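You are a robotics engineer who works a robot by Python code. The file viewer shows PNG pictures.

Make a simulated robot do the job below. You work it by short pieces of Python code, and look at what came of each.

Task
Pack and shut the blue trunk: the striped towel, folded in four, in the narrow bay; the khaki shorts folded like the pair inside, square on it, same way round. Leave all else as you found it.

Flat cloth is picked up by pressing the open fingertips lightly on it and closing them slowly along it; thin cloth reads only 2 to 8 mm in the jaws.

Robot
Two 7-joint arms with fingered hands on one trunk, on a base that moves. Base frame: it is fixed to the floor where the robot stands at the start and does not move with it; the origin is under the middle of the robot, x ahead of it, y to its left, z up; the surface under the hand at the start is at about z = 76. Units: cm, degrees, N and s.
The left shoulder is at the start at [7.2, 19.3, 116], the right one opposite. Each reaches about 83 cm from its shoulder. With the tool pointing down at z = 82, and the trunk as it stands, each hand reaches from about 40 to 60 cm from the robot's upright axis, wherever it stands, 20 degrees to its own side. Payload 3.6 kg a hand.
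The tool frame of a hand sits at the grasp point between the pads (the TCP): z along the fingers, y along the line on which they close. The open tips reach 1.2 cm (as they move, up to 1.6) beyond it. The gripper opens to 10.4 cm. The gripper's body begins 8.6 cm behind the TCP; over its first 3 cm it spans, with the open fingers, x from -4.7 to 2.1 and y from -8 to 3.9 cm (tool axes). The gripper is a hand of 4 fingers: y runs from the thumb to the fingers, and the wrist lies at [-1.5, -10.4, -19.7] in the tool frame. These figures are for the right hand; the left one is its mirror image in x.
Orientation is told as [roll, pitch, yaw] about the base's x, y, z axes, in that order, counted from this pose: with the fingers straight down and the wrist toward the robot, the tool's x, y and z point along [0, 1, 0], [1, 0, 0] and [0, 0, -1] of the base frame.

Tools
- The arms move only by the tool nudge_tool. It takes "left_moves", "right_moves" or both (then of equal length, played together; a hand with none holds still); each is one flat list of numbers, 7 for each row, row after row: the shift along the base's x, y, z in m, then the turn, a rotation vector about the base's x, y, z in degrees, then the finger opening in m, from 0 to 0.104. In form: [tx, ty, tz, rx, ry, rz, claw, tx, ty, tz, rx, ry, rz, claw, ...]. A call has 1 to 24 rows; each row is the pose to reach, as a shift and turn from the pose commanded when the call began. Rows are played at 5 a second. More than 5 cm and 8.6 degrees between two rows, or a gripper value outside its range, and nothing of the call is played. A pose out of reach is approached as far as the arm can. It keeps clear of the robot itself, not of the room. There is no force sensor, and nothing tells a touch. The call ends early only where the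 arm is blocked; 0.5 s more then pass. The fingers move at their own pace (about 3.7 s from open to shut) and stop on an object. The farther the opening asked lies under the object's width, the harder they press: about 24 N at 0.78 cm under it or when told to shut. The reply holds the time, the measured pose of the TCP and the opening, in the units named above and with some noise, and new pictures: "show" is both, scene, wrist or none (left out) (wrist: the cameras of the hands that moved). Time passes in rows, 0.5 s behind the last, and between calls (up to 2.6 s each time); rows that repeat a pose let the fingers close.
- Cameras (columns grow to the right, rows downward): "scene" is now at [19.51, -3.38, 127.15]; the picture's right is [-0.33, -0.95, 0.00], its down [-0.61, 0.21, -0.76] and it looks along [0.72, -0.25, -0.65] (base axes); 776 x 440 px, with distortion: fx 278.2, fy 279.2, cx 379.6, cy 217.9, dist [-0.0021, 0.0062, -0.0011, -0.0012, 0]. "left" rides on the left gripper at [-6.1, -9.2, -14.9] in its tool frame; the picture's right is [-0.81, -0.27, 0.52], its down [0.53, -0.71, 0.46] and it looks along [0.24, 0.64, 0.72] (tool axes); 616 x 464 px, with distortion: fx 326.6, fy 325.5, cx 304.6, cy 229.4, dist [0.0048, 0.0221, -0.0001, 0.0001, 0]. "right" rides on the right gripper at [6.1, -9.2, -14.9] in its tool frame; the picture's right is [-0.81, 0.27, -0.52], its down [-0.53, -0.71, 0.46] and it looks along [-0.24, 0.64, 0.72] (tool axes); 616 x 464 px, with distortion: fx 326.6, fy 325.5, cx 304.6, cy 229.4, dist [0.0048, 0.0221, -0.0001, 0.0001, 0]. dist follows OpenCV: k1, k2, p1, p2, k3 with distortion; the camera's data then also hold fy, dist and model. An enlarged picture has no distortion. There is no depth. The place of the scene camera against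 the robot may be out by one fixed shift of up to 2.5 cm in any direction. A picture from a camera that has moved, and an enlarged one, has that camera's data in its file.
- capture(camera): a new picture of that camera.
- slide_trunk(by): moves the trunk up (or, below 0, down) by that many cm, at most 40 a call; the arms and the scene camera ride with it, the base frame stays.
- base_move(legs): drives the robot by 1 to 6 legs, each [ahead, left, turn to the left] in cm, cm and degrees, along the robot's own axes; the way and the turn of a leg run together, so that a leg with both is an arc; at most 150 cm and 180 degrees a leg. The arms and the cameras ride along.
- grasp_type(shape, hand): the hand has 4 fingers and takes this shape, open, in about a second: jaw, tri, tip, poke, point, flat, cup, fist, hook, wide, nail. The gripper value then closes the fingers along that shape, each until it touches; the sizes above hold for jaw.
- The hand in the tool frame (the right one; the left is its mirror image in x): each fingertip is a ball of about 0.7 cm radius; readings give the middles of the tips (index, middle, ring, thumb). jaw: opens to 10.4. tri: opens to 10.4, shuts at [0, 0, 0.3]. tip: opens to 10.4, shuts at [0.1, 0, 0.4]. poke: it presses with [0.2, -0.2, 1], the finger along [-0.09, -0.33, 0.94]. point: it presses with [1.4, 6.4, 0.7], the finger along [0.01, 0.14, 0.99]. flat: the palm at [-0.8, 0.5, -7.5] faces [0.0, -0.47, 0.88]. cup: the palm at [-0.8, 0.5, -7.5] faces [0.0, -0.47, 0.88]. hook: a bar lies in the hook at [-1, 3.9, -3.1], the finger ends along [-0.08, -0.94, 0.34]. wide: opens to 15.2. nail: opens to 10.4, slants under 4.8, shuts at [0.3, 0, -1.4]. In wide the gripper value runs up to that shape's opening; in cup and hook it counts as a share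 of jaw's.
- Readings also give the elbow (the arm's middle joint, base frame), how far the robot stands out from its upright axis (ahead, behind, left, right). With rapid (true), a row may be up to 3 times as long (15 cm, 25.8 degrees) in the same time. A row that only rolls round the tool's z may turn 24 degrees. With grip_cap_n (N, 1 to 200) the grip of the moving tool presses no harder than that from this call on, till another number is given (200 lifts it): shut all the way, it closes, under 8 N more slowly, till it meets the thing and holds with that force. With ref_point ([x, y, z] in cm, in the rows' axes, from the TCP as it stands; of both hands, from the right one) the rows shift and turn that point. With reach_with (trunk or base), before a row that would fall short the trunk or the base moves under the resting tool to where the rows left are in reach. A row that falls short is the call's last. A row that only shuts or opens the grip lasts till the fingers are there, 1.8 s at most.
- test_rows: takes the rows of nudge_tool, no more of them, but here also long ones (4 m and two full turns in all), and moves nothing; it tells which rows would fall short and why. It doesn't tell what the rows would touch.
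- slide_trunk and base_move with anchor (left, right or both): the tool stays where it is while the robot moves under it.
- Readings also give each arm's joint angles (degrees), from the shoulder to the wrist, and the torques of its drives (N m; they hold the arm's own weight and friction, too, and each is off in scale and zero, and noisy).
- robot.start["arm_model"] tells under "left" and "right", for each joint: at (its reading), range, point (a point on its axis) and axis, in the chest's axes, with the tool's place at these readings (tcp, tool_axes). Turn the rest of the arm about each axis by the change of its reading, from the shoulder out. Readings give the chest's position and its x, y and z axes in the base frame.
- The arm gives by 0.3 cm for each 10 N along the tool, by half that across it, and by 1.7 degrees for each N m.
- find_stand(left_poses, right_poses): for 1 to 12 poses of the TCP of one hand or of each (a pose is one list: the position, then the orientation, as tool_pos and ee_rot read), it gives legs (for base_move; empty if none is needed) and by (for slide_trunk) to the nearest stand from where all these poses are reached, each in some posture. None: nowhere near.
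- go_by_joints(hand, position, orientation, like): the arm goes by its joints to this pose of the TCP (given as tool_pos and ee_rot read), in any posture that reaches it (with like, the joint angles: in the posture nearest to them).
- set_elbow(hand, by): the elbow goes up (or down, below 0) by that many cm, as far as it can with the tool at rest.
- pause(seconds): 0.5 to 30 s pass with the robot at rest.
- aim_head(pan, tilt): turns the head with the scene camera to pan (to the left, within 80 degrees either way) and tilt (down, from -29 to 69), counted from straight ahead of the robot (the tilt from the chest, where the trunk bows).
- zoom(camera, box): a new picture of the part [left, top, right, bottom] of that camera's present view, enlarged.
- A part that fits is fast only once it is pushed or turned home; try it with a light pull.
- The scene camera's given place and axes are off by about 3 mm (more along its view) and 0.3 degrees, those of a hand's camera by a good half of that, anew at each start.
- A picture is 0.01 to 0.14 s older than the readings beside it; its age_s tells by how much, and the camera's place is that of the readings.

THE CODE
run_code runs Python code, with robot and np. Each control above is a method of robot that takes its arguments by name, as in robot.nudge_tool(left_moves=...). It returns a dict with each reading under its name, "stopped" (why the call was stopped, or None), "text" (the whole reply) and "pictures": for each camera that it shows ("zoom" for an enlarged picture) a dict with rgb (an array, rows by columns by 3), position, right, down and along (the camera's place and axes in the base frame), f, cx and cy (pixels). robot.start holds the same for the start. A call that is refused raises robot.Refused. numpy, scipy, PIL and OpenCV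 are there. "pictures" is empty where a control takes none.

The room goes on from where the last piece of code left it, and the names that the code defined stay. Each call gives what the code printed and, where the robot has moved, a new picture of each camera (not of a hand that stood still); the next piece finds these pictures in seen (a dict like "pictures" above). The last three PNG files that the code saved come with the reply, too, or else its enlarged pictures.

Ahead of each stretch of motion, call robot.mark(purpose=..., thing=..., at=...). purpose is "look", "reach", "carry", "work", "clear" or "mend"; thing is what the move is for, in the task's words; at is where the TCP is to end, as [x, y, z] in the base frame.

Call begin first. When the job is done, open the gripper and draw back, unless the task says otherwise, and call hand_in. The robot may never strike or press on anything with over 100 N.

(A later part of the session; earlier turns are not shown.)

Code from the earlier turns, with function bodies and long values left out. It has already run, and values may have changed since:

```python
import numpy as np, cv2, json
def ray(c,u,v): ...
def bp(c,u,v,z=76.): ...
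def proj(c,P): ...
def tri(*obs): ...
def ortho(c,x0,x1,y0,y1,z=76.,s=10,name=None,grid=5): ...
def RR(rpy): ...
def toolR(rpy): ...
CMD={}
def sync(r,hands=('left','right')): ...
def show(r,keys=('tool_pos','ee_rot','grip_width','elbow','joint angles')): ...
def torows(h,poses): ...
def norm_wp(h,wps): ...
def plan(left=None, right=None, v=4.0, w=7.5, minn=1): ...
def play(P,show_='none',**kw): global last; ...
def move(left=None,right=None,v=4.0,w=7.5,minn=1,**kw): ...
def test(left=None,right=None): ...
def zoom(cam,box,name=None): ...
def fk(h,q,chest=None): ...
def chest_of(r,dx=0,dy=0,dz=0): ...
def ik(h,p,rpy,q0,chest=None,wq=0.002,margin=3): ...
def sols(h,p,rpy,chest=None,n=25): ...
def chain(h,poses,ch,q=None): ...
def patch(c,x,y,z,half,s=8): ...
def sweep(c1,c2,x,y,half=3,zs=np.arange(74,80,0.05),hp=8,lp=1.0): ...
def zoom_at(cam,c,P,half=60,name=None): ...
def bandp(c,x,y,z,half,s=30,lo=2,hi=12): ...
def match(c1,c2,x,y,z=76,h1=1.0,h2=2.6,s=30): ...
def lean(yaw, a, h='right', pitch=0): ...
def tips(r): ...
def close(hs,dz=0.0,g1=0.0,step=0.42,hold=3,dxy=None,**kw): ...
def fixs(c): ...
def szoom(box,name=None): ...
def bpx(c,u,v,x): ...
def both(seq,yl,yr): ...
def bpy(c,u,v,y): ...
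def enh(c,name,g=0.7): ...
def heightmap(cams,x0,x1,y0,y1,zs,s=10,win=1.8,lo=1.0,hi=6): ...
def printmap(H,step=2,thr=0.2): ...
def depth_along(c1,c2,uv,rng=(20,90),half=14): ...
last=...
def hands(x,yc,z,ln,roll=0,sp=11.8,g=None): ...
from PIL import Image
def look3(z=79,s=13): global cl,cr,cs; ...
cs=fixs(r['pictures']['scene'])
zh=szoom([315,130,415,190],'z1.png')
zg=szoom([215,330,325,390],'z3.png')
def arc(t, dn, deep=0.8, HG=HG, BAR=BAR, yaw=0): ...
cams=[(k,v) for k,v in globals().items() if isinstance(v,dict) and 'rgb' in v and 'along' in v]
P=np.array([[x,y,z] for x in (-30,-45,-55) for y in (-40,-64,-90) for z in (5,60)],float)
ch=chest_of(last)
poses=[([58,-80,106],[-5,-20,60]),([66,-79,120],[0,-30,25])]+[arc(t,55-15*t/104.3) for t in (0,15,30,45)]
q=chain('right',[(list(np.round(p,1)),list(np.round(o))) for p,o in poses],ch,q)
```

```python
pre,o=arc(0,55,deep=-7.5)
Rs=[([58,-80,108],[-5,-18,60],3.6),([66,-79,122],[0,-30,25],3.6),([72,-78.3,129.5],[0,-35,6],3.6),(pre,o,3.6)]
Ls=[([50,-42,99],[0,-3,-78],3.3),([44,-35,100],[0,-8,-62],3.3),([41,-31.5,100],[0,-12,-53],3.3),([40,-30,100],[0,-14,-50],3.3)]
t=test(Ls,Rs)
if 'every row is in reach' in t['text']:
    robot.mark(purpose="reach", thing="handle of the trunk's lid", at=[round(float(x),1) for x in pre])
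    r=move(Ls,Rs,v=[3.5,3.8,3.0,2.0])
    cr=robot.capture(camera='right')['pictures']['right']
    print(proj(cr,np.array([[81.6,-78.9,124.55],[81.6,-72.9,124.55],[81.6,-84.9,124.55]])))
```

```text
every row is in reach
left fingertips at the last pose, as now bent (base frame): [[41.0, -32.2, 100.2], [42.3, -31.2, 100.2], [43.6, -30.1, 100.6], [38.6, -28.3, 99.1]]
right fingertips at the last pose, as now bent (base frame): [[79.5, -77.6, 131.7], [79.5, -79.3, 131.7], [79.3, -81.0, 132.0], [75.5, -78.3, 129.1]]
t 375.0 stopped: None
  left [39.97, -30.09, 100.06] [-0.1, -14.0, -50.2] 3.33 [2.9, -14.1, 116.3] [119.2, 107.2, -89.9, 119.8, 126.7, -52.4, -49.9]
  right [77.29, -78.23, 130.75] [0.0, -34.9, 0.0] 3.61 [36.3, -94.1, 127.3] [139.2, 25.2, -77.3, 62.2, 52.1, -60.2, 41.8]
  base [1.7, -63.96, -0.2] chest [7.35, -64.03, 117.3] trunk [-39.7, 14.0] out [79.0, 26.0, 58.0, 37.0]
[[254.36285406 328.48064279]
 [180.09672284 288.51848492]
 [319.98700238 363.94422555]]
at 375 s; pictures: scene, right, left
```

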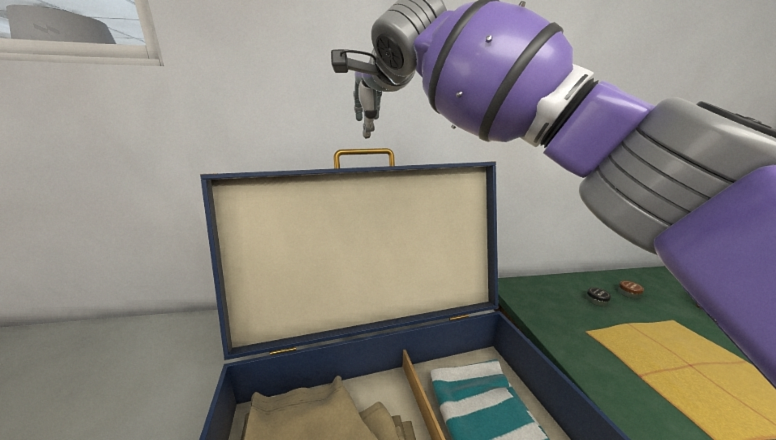

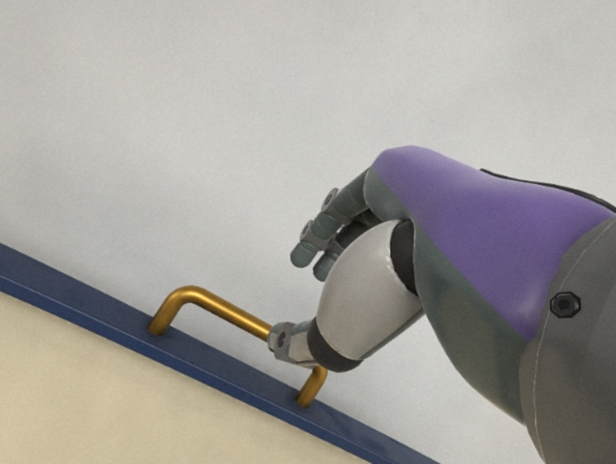

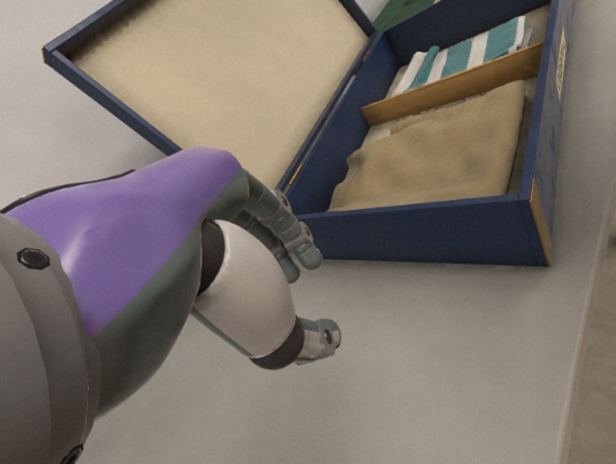

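```python
zr=zoom('right',[130,260,350,425],'z1.png')
def line_xz(obs):
    A=[];b=[]
    for c,u,v in obs:
        o,d=ray(c,u,v); n=np.array([-d[2],d[0]]); n/=np.linalg.norm(n); A.append(n); b.append(n@o[[0,2]])
    return np.linalg.lstsq(np.array(A),np.array(b),rcond=None)[0].round(2)
print('bar',line_xz([(cr,205,298.5),(cr,262,328),(zh,230,158),(zh,520,150)]))
cl=robot.capture(camera='left')['pictures']['left']
print(cr['position'])
a=zoom('left',[250,10,420,220]); enh(a,'z2.png')
print('lid TR corner',tri((cl,43,50),(cs,495.5,161.5)))
```

```text
bar [ 82.23 124.44]
[ 61.17 -72.18 137.73]
lid TR corner (array([  8.88, -35.43, 122.92]), [21.58, 21.58])
at 375 s; pictures: z1.png, z2.png
```

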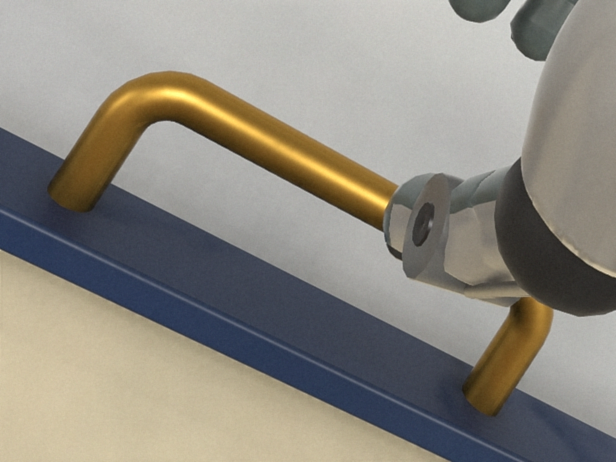

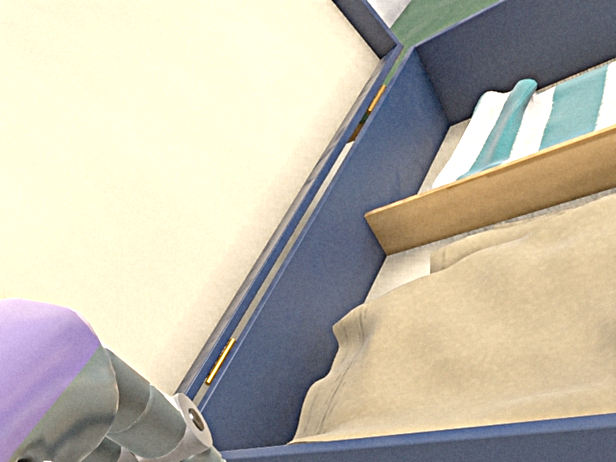

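```python
print('bar',line_xz([(zr,230,121),(zr,370,193),(zh,230,158),(zh,520,150)]))
print('edge',line_xz([(zr,5,217),(zr,500,447),(zh,20,286),(zh,750,255)]))
print('TL',tri((cl,43,50),(cs,200.5,174.3)))
print('hinge',tri((a,208,382),(zg,390,171)),tri((a,233,340),(zg,568,138)))
for z in (120.8,121.1,121.4): print(z,bp(zr,73,194,z).round(2),bp(zr,483,398,z).round(2))
for x in (81,81.5): print(x,bpx(zh,180,275,x).round(2),bpx(zh,587,258,x).round(2))
print('front rim corner',[bp(cl,521,200,z).round(2) for z in (86.4,86.7,87)])
```

```text
bar [ 82.17 124.44]
edge [ 79.17 121.57]
TL (array([ 78.62, -47.91, 121.69]), [0.2, 0.2])
hinge (array([ 69.32, -56.52,  87.02]), [0.13, 0.13]) (array([ 69.34, -61.38,  87.01]), [0.13, 0.13])
120.8 [ 81.57 -73.1  120.8 ] [ 81.57 -85.93 120.8 ]
121.1 [ 81.21 -73.08 121.1 ] [ 81.21 -85.68 121.1 ]
121.4 [ 80.85 -73.07 121.4 ] [ 80.85 -85.44 121.4 ]
81 [ 81.   -72.86 121.37] [ 81.   -84.93 121.37]
81.5 [ 81.5  -72.91 121.28] [ 81.5  -85.08 121.29]
front rim corner [array([ 34.02, -48.48,  86.4 ]), array([ 33.95, -48.2 ,  86.7 ]), array([ 33.87, -47.92,  87.  ])]
at 375 s; pictures: none, as the robot has not moved
```

```python
HG=np.array([69.6,86.8]); BAR=np.array([82.05,124.45]); YB=-79.1; DEEP=0.6
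def A(t,deep=DEEP): return arc(t,55-15*t/105,deep,HG,BAR)
p,o=A(0); p1,_=A(0,-2.0)
robot.mark(purpose="reach", thing="handle of the trunk's lid", at=[round(float(x),1) for x in p])
r=move(right=[(p1,o,2.9),(p,o,2.8)],v=[1.8,0.9])
r=close(['right'],step=0.6,hold=3,grip_cap_n=14)
zr=zoom('right',[200,200,400,350],'z1.png'); zh2=szoom([315,100,415,190],'z2.png')
```

```text
t 376.8 stopped: None
  left [39.98, -30.09, 100.04] [0.0, -14.0, -50.2] 3.33 [2.9, -14.1, 116.3] [119.2, 107.1, -89.9, 119.8, 126.7, -52.4, -49.8]
  right [82.4, -78.35, 124.01] [0.0, -35.0, 0.1] 3.0 [38.2, -91.8, 123.9] [131.8, 20.8, -77.7, 52.0, 48.2, -50.1, 40.4]
  base [1.7, -63.97, -0.2] chest [7.34, -64.03, 117.3] trunk [-39.7, 14.0] out [84.0, 26.0, 58.0, 35.0]
t 385.1 stopped: None
  left [39.94, -30.09, 100.05] [0.0, -14.0, -50.2] 3.33 [2.9, -14.1, 116.3] [119.2, 107.1, -89.9, 119.8, 126.7, -52.4, -49.9]
  right [82.29, -78.42, 123.73] [0.0, -35.0, 0.1] 0.64 [38.2, -92.0, 123.7] [131.5, 21.2, -77.8, 52.8, 47.8, -50.2, 41.0]
  base [1.7, -63.97, -0.2] chest [7.3, -64.03, 117.3] trunk [-39.7, 14.0] out [83.0, 26.0, 58.0, 35.0]
left [[-0.61, 2.23, 0.4], [1.15, 2.3, 0.31], [2.74, 2.39, -0.02], [0.12, -2.43, 0.24]] [3.28, -0.39, 6.35, -0.25, 0.49, 0.53, 0.0]
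right [[0.47, 0.38, 0.18], [-1.07, 0.37, 0.26], [-2.86, 0.49, 0.14], [0.04, -0.57, 0.12]] [22.23, 0.63, 6.59, -1.41, -1.12, 1.88, 0.31]
at 386 s; pictures: scene, right, z1.png, z2.png
```

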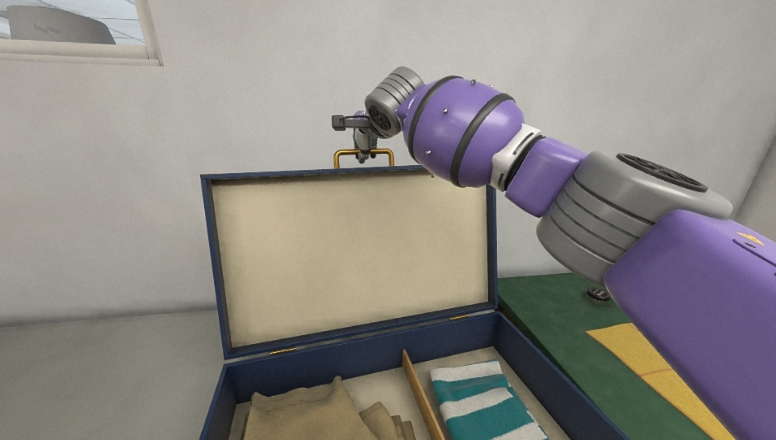

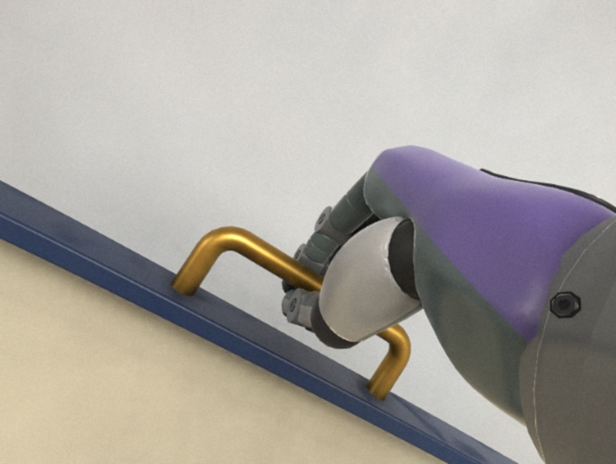

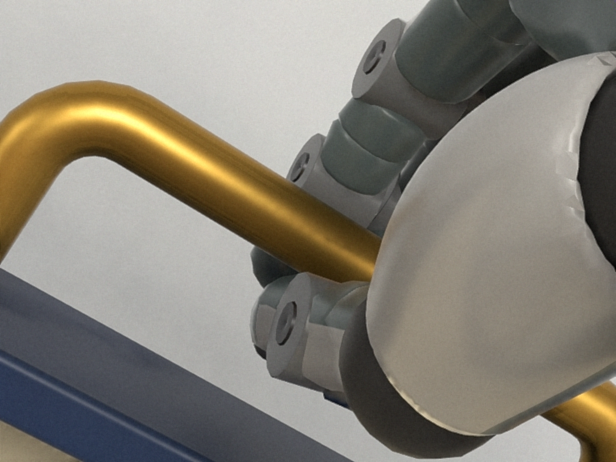

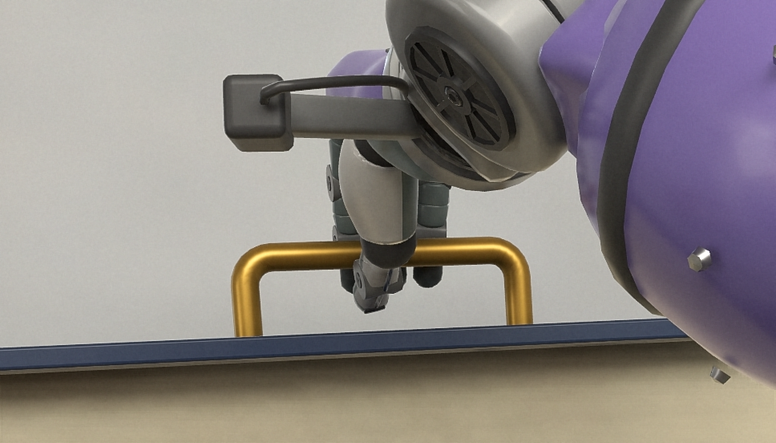

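```python
b=line_xz([(zr,180,150),(zr,330,240),(zh2,290,256),(zh2,470,251)]); print('bar',b,np.linalg.norm(b-HG))
print('edge',line_xz([(zr,10,357),(zr,190,459),(zh2,20,348),(zh2,650,320)]))
p=np.array(last['right_tool_pos'])[[0,2]]; d=np.radians(55)
print('tool z',(b-p)@[np.cos(d),-np.sin(d)],'tool y',(b-p)@[np.sin(d),np.cos(d)])
```

```text
bar [ 83.18 124.28] 39.86435500544315
edge [ 79.32 121.47]
tool z 0.05994940399348826 tool y 1.044512359410277
at 386 s; pictures: none, as the robot has not moved
```

```python
DEEP=0.7
def A(t,deep=None): return arc(t,55-15*t/105,DEEP if deep is None else deep,HG,BAR)
ts=[0.8,2.3,4.5]+list(np.arange(7,37.1,2.5))+[39,40.3,41]
W=[(*A(t),0.0) for t in ts]
robot.mark(purpose="work", thing="lid of the blue trunk", at=[round(float(x),1) for x in W[-1][0]])
r=move(right=W,v=3.0); tips(r); print(W[-1])
```

```text
t 389.9 stopped: None
  left [40.1, -30.12, 99.99] [-0.1, -13.9, -50.2] 3.33 [2.9, -14.1, 116.3] [119.2, 107.1, -90.0, 119.8, 126.7, -52.4, -49.9]
  right [54.95, -78.46, 122.71] [0.2, -41.0, 0.0] 0.14 [28.0, -107.3, 123.1] [135.9, 54.9, -75.9, 133.8, 40.7, -85.8, 76.1]
  base [1.7, -63.97, -0.2] chest [7.48, -64.06, 117.31] trunk [-39.7, 14.0] out [55.0, 26.0, 58.0, 50.0]
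left [[-0.61, 2.23, 0.4], [1.15, 2.3, 0.31], [2.74, 2.39, -0.02], [0.12, -2.43, 0.24]] [3.19, -0.7, 6.75, -0.36, 0.5, 0.53, 0.01]
right [[0.58, 0.33, 0.32], [-1.15, 0.36, 0.18], [-2.73, 0.47, 0.04], [0.04, -0.63, 0.16]] [16.6, -2.32, 11.64, -3.03, -2.61, 1.05, 0.37]
([np.float64(54.75343450975403), -78.3, np.float64(122.85331050446077)], [0, -40.857142857142854, 0], 0.0)
at 390 s; pictures: scene, right
```

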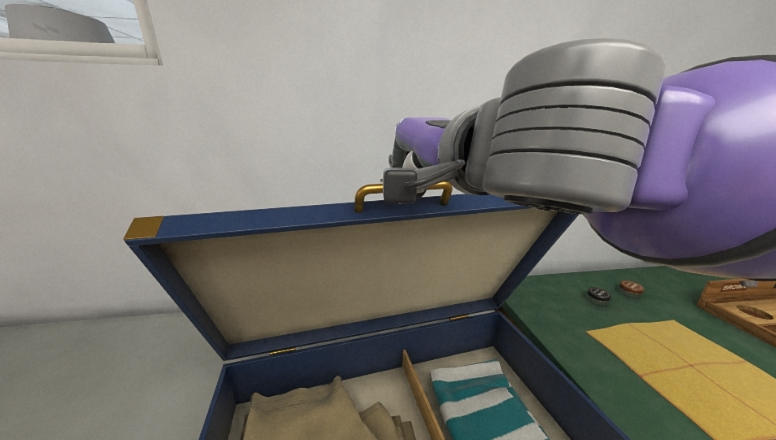

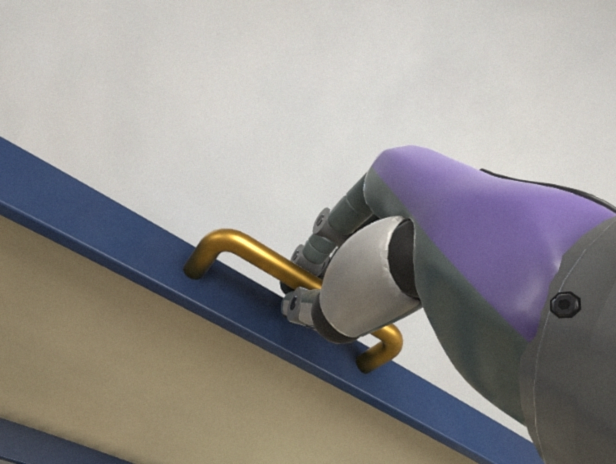

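```python
keep=list(CMD['right'])
robot.mark(purpose="work", thing="lid of the blue trunk", at=[54.8,-78.3,122.8])
r=robot.base_move(legs=[[-25,0,0]],anchor='right'); last=r; show(r); tips(r); print(r['text'][:400])
sync(r); print(CMD['right'][0],CMD['right'][2],keep[0])
```

```text
t 395.3 stopped: None
  left [15.28, -29.96, 99.97] [-0.1, -13.9, -50.0] 3.33 [-22.0, -14.0, 116.2] [119.2, 107.1, -89.9, 119.9, 126.6, -52.4, -49.8]
  right [55.29, -78.39, 122.74] [0.2, -40.9, 0.1] 0.28 [12.2, -96.5, 122.3] [129.8, 30.3, -81.0, 71.6, 36.6, -51.1, 56.4]
  base [-22.84, -63.93, -0.0] chest [-17.19, -64.03, 117.25] trunk [-39.6, 14.0] out [80.0, 26.0, 58.0, 40.0]
left [[-0.61, 2.23, 0.4], [1.15, 2.3, 0.31], [2.74, 2.39, -0.02], [0.12, -2.43, 0.24]] [3.35, -0.19, 6.46, -0.39, 0.48, 0.55, 0.01]
right [[0.48, 0.55, 0.33], [-1.0, 0.4, 0.17], [-2.77, 0.55, 0.12], [-0.04, -0.57, 0.15]] [25.74, -2.72, 11.18, 0.13, -1.42, 2.12, 0.41]
time_s: 395.3
left_tool_pos: [15.28, -29.96, 99.97]
left_ee_rot: [-0.1, -13.9, -50.0]
left_grip_width: 3.33
left_shape: jaw
left_fingertips: [[-0.61, 2.23, 0.4], [1.15, 2.3, 0.31], [2.74, 2.39, -0.02], [0.12, -2.43, 0.24]]
left_joint angles: [119.2, 107.1, -89.9, 119.9, 126.6, -52.4, -49.8]
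left_joint torques: [3.35, -0.19, 6.46, -0.39, 0.48, 0.55, 0.01]
left_elbow: [-22.0, -14.0, 116.2]
right_too
[ 55.29 -78.39 122.74] 0.0 [ 54.75343451 -78.3        122.8533105 ]
at 395 s; pictures: scene, right, left
```

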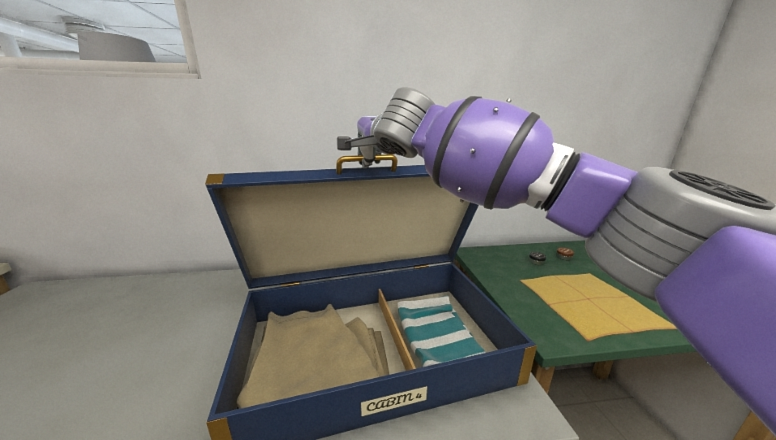

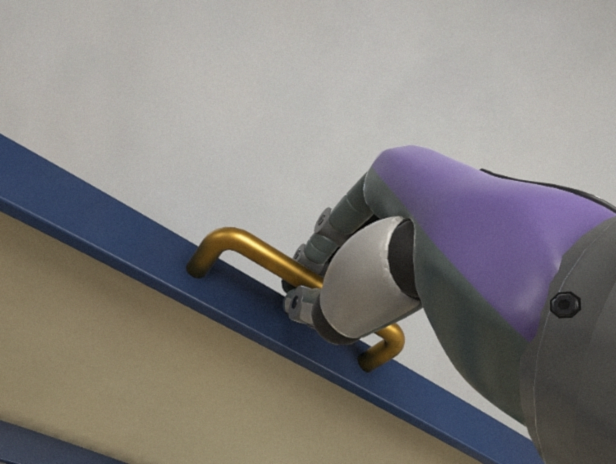

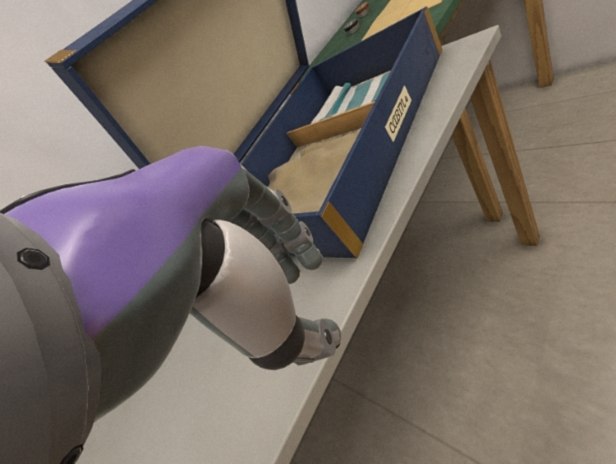

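```python
cl=robot.capture(camera='left')['pictures']['left']; cs=fixs(robot.capture(camera='scene')['pictures']['scene'])
zl=zoom('left',[290,180,390,270],'z1.png'); zs=szoom([195,385,265,440],'z2.png')
print(bp(cl,321,213,86.7), bp(cs,207.5,423,86.7), bp(cs,536,346,86.7))
print('hinges',[bp(cs,u,v,87).round(1) for u,v in [(290,283.5),(421,266)]])
W=[(*A(t),0.0) for t in np.arange(45,106,6)]
test(right=W)
q=chain('right',[(list(np.round(p,1)),list(np.round(o))) for p,o,g in W],chest_of(last),last['right_joint angles'])
```

```text
[ 33.63327128 -48.67045692  86.7       ] [ 32.81825973 -48.40970391  86.7       ] [  33.33731045 -109.54531407   86.7       ]
hinges [array([ 69.3, -58.8,  87. ]), array([ 69.5, -98.6,  87. ])]
every row is in reach
right fingertips at the last pose, as now bent (base frame): [[31.0, -77.7, 88.9], [30.8, -79.2, 88.9], [30.8, -81.0, 89.1], [30.2, -78.3, 88.3]]
right [np.float64(52.2), np.float64(-78.3), np.float64(121.7)] [np.float64(0.0), np.float64(-41.0), np.float64(0.0)] err 0.0 0.0 [129.  35. -81.  83.  33. -56.  61.] m 41 elbow [ 11. -99. 122.]
right [np.float64(48.6), np.float64(-78.3), np.float64(119.7)] [np.float64(0.0), np.float64(-42.0), np.float64(0.0)] err 0.0 0.0 [126.  41. -81.  96.  28. -61.  68.] m 44 elbow [  10. -101.  120.]
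right [np.float64(45.3), np.float64(-78.3), np.float64(117.2)] [np.float64(0.0), np.float64(-43.0), np.float64(0.0)] err 0.0 0.0 [123.  45. -81. 106.  23. -65.  73.] m 38 elbow [   8. -103.  119.]
right [np.float64(42.2), np.float64(-78.3), np.float64(114.5)] [np.float64(0.0), np.float64(-44.0), np.float64(0.0)] err 0.0 0.0 [120.  49. -82. 116.  18. -69.  78.] m 28 elbow [   7. -105.  117.]
right [np.float64(39.4), np.float64(-78.3), np.float64(111.4)] [np.float64(0.0), np.float64(-45.0), np.float64(0.0)] err 0.0 0.0 [116.  52. -84. 123.  11. -72.  83.] m 21 elbow [   6. -106.  116.]
right [np.float64(37.0), np.float64(-78.3), np.float64(108.1)] [np.float64(0.0), np.float64(-46.0), np.float64(0.0)] err 0.0 0.0 [111.  54. -86. 129.   3. -75.  87.] m 15 elbow [   5. -107.  114.]
right [np.float64(34.9), np.float64(-78.3), np.float64(104.5)] [np.float64(0.0), np.float64(-47.0), np.float64(0.0)] err 0.0 0.0 [106.  55. -89. 132.  -6. -77.  91.] m 12 elbow [   4. -107.  112.]
right [np.float64(33.2), np.float64(-78.3), np.float64(100.7)] [np.float64(0.0), np.float64(-47.0), np.float64(0.0)] err 0.0 0.0 [101.  56. -92. 134. -14. -79.  94.] m 10 elbow [   4. -107.  110.]
right [np.float64(31.9), np.float64(-78.3), np.float64(96.8)] [np.float64(0.0), np.float64(-48.0), np.float64(0.0)] err 0.0 0.0 [ 95.  55. -96. 133. -24. -80.  98.] m 11 elbow [   3. -107.  108.]
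right [np.float64(31.0), np.float64(-78.3), np.float64(92.7)] [np.float64(0.0), np.float64(-49.0), np.float64(0.0)] err 0.0 0.0 [ 90.  54. -99. 129. -33. -80. 103.] m 15 elbow [   3. -107.  106.]
right [np.float64(30.5), np.float64(-78.3), np.float64(88.6)] [np.float64(0.0), np.float64(-50.0), np.float64(0.0)] err 0.0 0.0 [  85.   52. -102.  124.  -40.  -81.  108.] m 20 elbow [   2. -106.  104.]
at 395 s; pictures: scene, z1.png, z2.png
```

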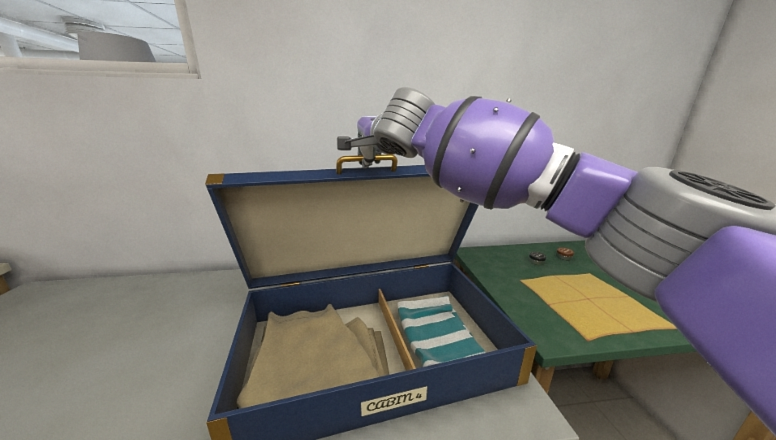

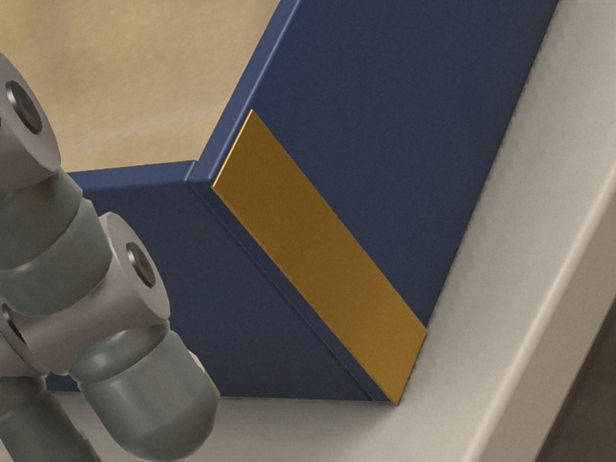

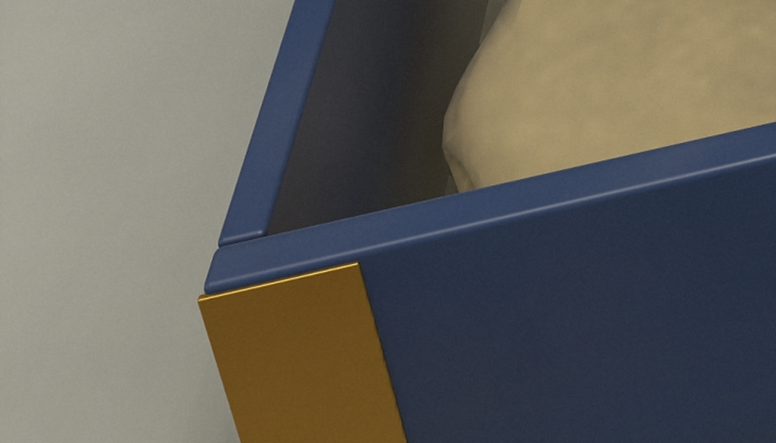

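```python
ts=[41.5,43,45.2]+list(np.arange(48,96.1,3))+[98.5,100.5,102,103]
W=[(*A(t),0.0) for t in ts]
robot.mark(purpose="work", thing="lid of the blue trunk", at=[round(float(x),1) for x in A(105)[0]])
r=move(right=W,v=3.0); tips(r); print(W[-1])
zl=zoom('left',[270,130,420,270],'z1.png')
```

```text
t 400.5 stopped: None
  left [15.28, -29.94, 99.96] [-0.1, -13.9, -50.0] 3.33 [-22.0, -14.0, 116.2] [119.2, 107.1, -89.8, 119.9, 126.7, -52.5, -49.8]
  right [30.92, -78.35, 90.45] [0.4, -50.0, -0.5] 0.31 [2.3, -106.2, 104.7] [87.2, 52.5, -100.8, 125.9, -37.4, -80.5, 105.8]
  base [-22.83, -63.93, -0.0] chest [-17.18, -64.0, 117.23] trunk [-39.6, 14.0] out [56.0, 26.0, 58.0, 49.0]
left [[-0.61, 2.23, 0.4], [1.15, 2.3, 0.31], [2.74, 2.39, -0.02], [0.12, -2.43, 0.24]] [3.42, -0.3, 6.58, -0.35, 0.54, 0.61, -0.02]
right [[0.5, 0.64, 0.29], [-0.98, 0.5, 0.22], [-2.82, 0.63, 0.19], [-0.01, -0.34, 0.13]] [9.94, 1.08, 5.58, 5.32, -1.66, 0.03, 0.34]
([np.float64(30.64830713455835), -78.3, np.float64(90.0088803896786)], [0, -49.714285714285715, 0], 0.0)
at 401 s; pictures: scene, right, z1.png
```

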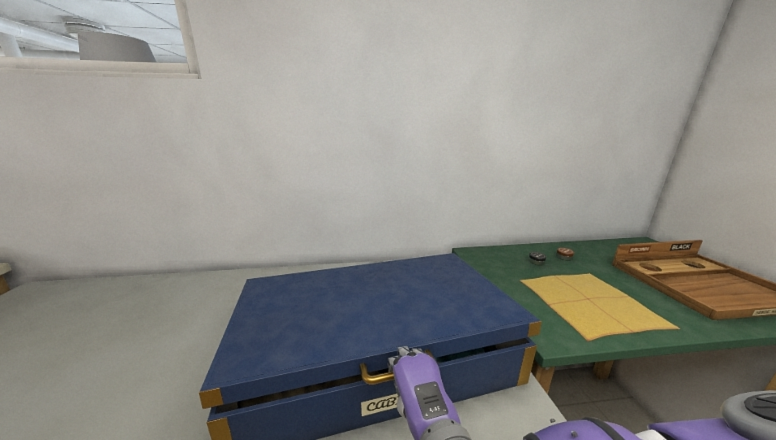

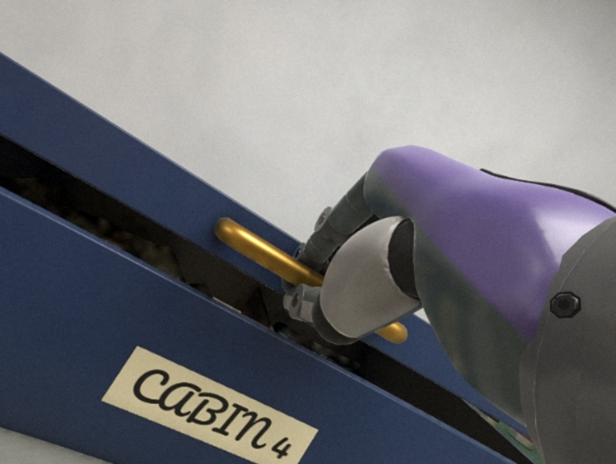

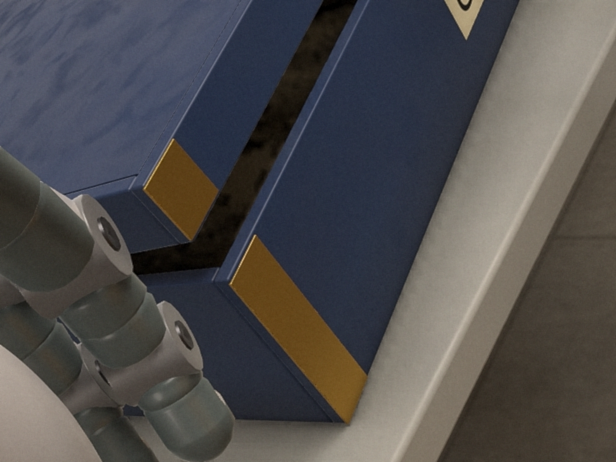

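```python
g0=bpy(zl,228,282,-48.0); g1=bpy(zl,193,240,-48.0); print(g0,g1,bpy(zl,347,422,-48.0))
gap=g1[2]-g0[2]; print(gap)
t1=103+np.degrees(min(gap,2.6)/36)-0.5
W=[(*A(t),0.0) for t in np.linspace(103,t1,6)[1:]]
r=move(right=W,v=3.0); tips(r); print(W[-1],t1)
zl=zoom('left',[270,130,420,270],'z1.png')
```

```text
[ 33.23551289 -48.          86.85425208] [ 33.20974354 -48.          89.58807416] [ 33.19454821 -48.          76.23805417]
2.733822081371244
t 402.0 stopped: None
  left [15.27, -29.95, 99.97] [-0.1, -13.9, -50.0] 3.33 [-22.0, -14.0, 116.2] [119.2, 107.1, -89.8, 119.9, 126.7, -52.5, -49.8]
  right [30.75, -78.33, 88.0] [0.1, -50.8, -0.3] 0.22 [2.1, -105.7, 103.4] [83.9, 51.1, -101.6, 122.0, -41.8, -80.2, 108.5]
  base [-22.83, -63.93, -0.0] chest [-17.21, -64.0, 117.23] trunk [-39.6, 14.0] out [55.0, 26.0, 58.0, 48.0]
left [[-0.61, 2.23, 0.4], [1.15, 2.3, 0.31], [2.74, 2.39, -0.02], [0.12, -2.43, 0.24]] [3.02, -0.36, 6.53, -0.69, 0.55, 0.5, -0.06]
right [[0.5, 0.64, 0.29], [-0.98, 0.5, 0.22], [-2.82, 0.63, 0.19], [-0.06, -0.26, 0.07]] [9.51, 0.85, 5.43, 4.91, -1.64, -0.01, 0.41]
([np.float64(30.49962808521586), -78.3, np.float64(87.50088280030403)], [0, np.float64(-50.23400407434133), 0], 0.0) 106.63802852038928
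at 402 s; pictures: scene, right, z1.png
```

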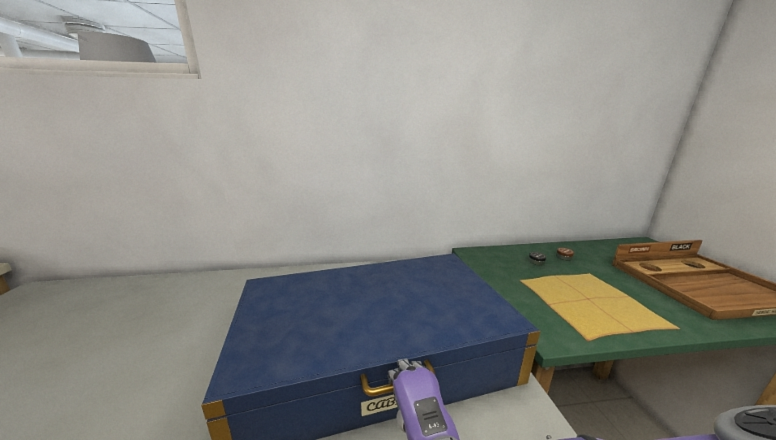

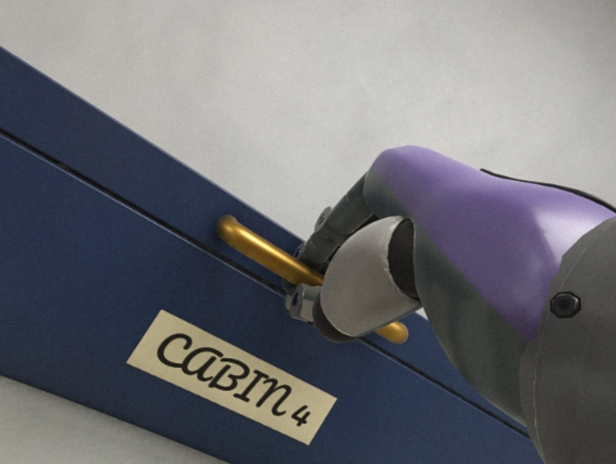

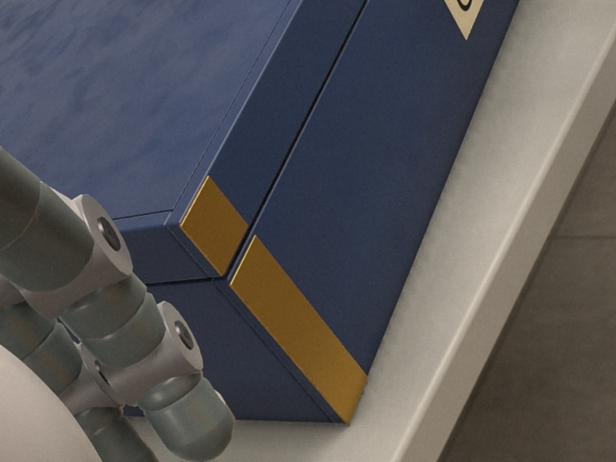

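```python
W=[(*A(t),0.0) for t in np.linspace(t1,t1+0.85,4)[1:]]
r=move(right=W,v=3.0); tips(r); print(W[-1])
zl=zoom('left',[300,170,370,235],'z1.png')
zr=zoom('right',[0,90,260,290],'z2.png')
```

```text
t 403.1 stopped: None
  left [15.23, -29.94, 99.98] [-0.1, -13.9, -50.0] 3.33 [-22.0, -14.0, 116.2] [119.2, 107.1, -89.9, 119.9, 126.6, -52.4, -49.8]
  right [30.72, -78.32, 87.78] [0.2, -51.0, -0.3] 0.11 [2.0, -105.6, 103.2] [83.4, 50.9, -101.5, 121.5, -42.4, -80.1, 108.9]
  base [-22.84, -63.93, -0.0] chest [-17.25, -63.99, 117.23] trunk [-39.6, 14.0] out [55.0, 26.0, 58.0, 48.0]
left [[-0.61, 2.23, 0.4], [1.15, 2.3, 0.31], [2.74, 2.39, -0.02], [0.12, -2.43, 0.24]] [3.17, -0.61, 6.67, -0.52, 0.53, 0.55, 0.05]
right [[0.58, 0.7, 0.33], [-0.98, 0.5, 0.22], [-2.82, 0.63, 0.19], [0.03, -0.19, 0.04]] [6.56, 1.42, 2.7, 4.29, -0.4, 0.4, 0.25]
([np.float64(30.487897878149013), -78.3, np.float64(86.91387127343677)], [0, np.float64(-50.355432645769895), 0], 0.0)
at 403 s; pictures: scene, z1.png, z2.png
```

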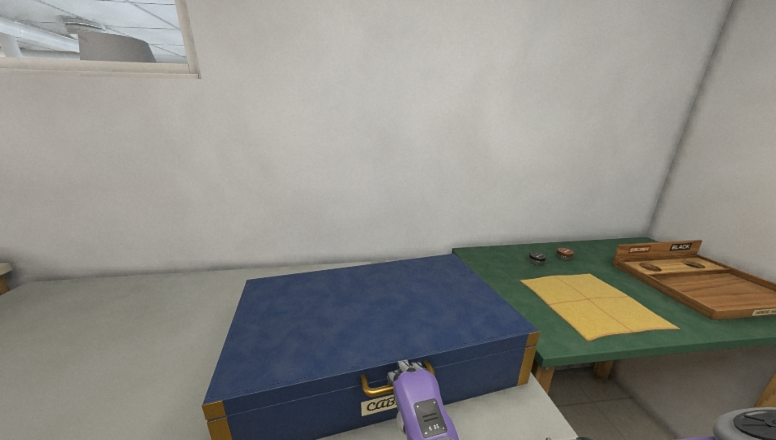

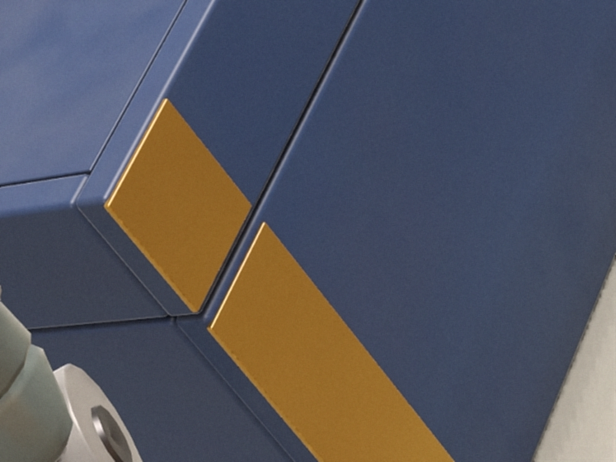

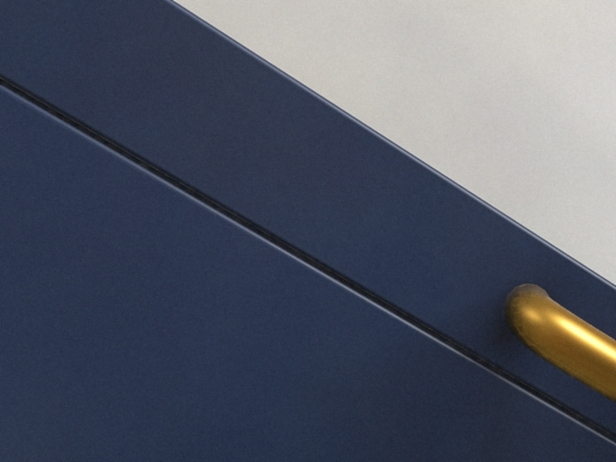

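```python
o=[0,-50.4,0]
W=[([30.4,-78.3,87.35],o,1.6),([30.35,-78.3,87.45],o,3.0),([28.3,-78.3,89.3],o,3.2),([24.5,-80,92],o,4.5),([19,-88,93],[0,-48,8],6.0)]
t=test(right=W)
if 'every row is in reach' in t['text']:
    robot.mark(purpose="clear", thing="handle of the trunk's lid", at=[19,-88,93])
    P=plan(right=W,v=[0.16,0.04,0.8,1.6,2.5])
    print(len(P['right']))
    r=play(P); show(r)
    zl=zoom('left',[300,170,370,235],'z1.png')
    zs=szoom([190,240,560,440],'z2.png')
```

```text
every row is in reach
right fingertips at the last pose, as now bent (base frame): [[19.5, -87.2, 93.4], [19.5, -88.9, 93.3], [19.7, -90.6, 93.5], [18.8, -87.9, 92.9]]
18
t 407.7 stopped: None
  left [15.2, -29.9, 100.0] [-0.1, -14.0, -50.0] 3.33 [-22.0, -14.0, 116.2] [119.2, 107.1, -89.9, 119.9, 126.7, -52.4, -49.8]
  right [19.02, -87.95, 92.9] [0.3, -48.1, 8.0] 5.82 [-13.4, -114.4, 113.6] [82.6, 89.1, -107.7, 143.9, -58.6, -60.7, 119.5]
  base [-22.83, -63.93, -0.0] chest [-17.3, -63.96, 117.25] trunk [-39.6, 14.0] out [46.0, 26.0, 58.0, 57.0]
at 408 s; pictures: scene, right, z1.png, z2.png
```

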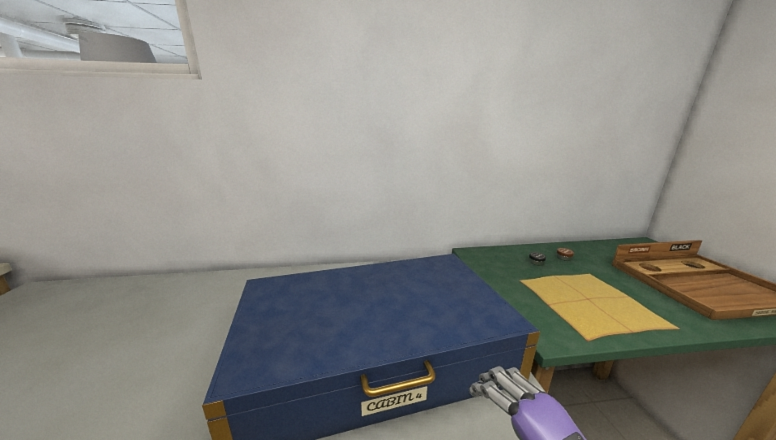

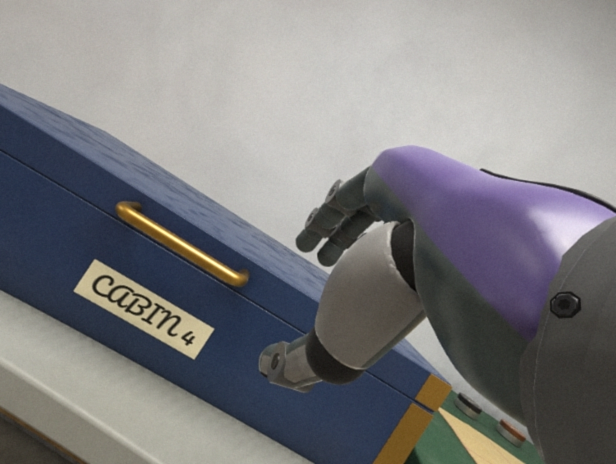

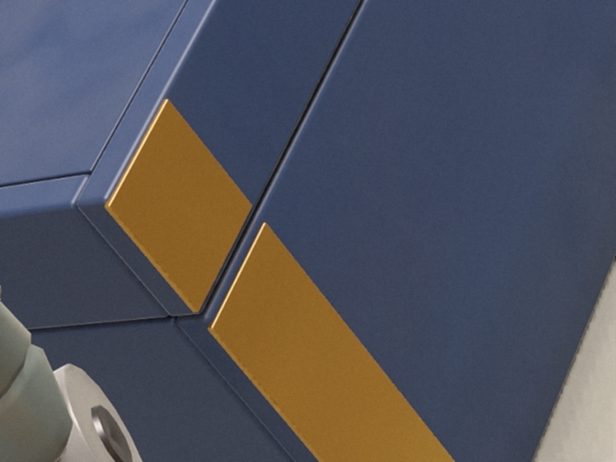

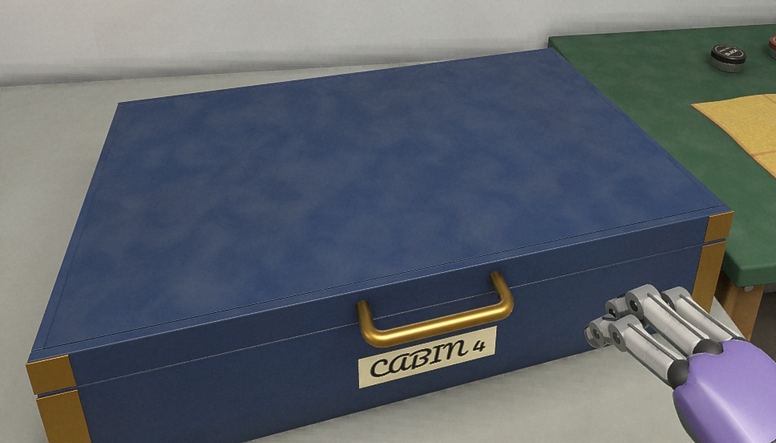

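Request:
hand_in()

```text
Handed in.
```

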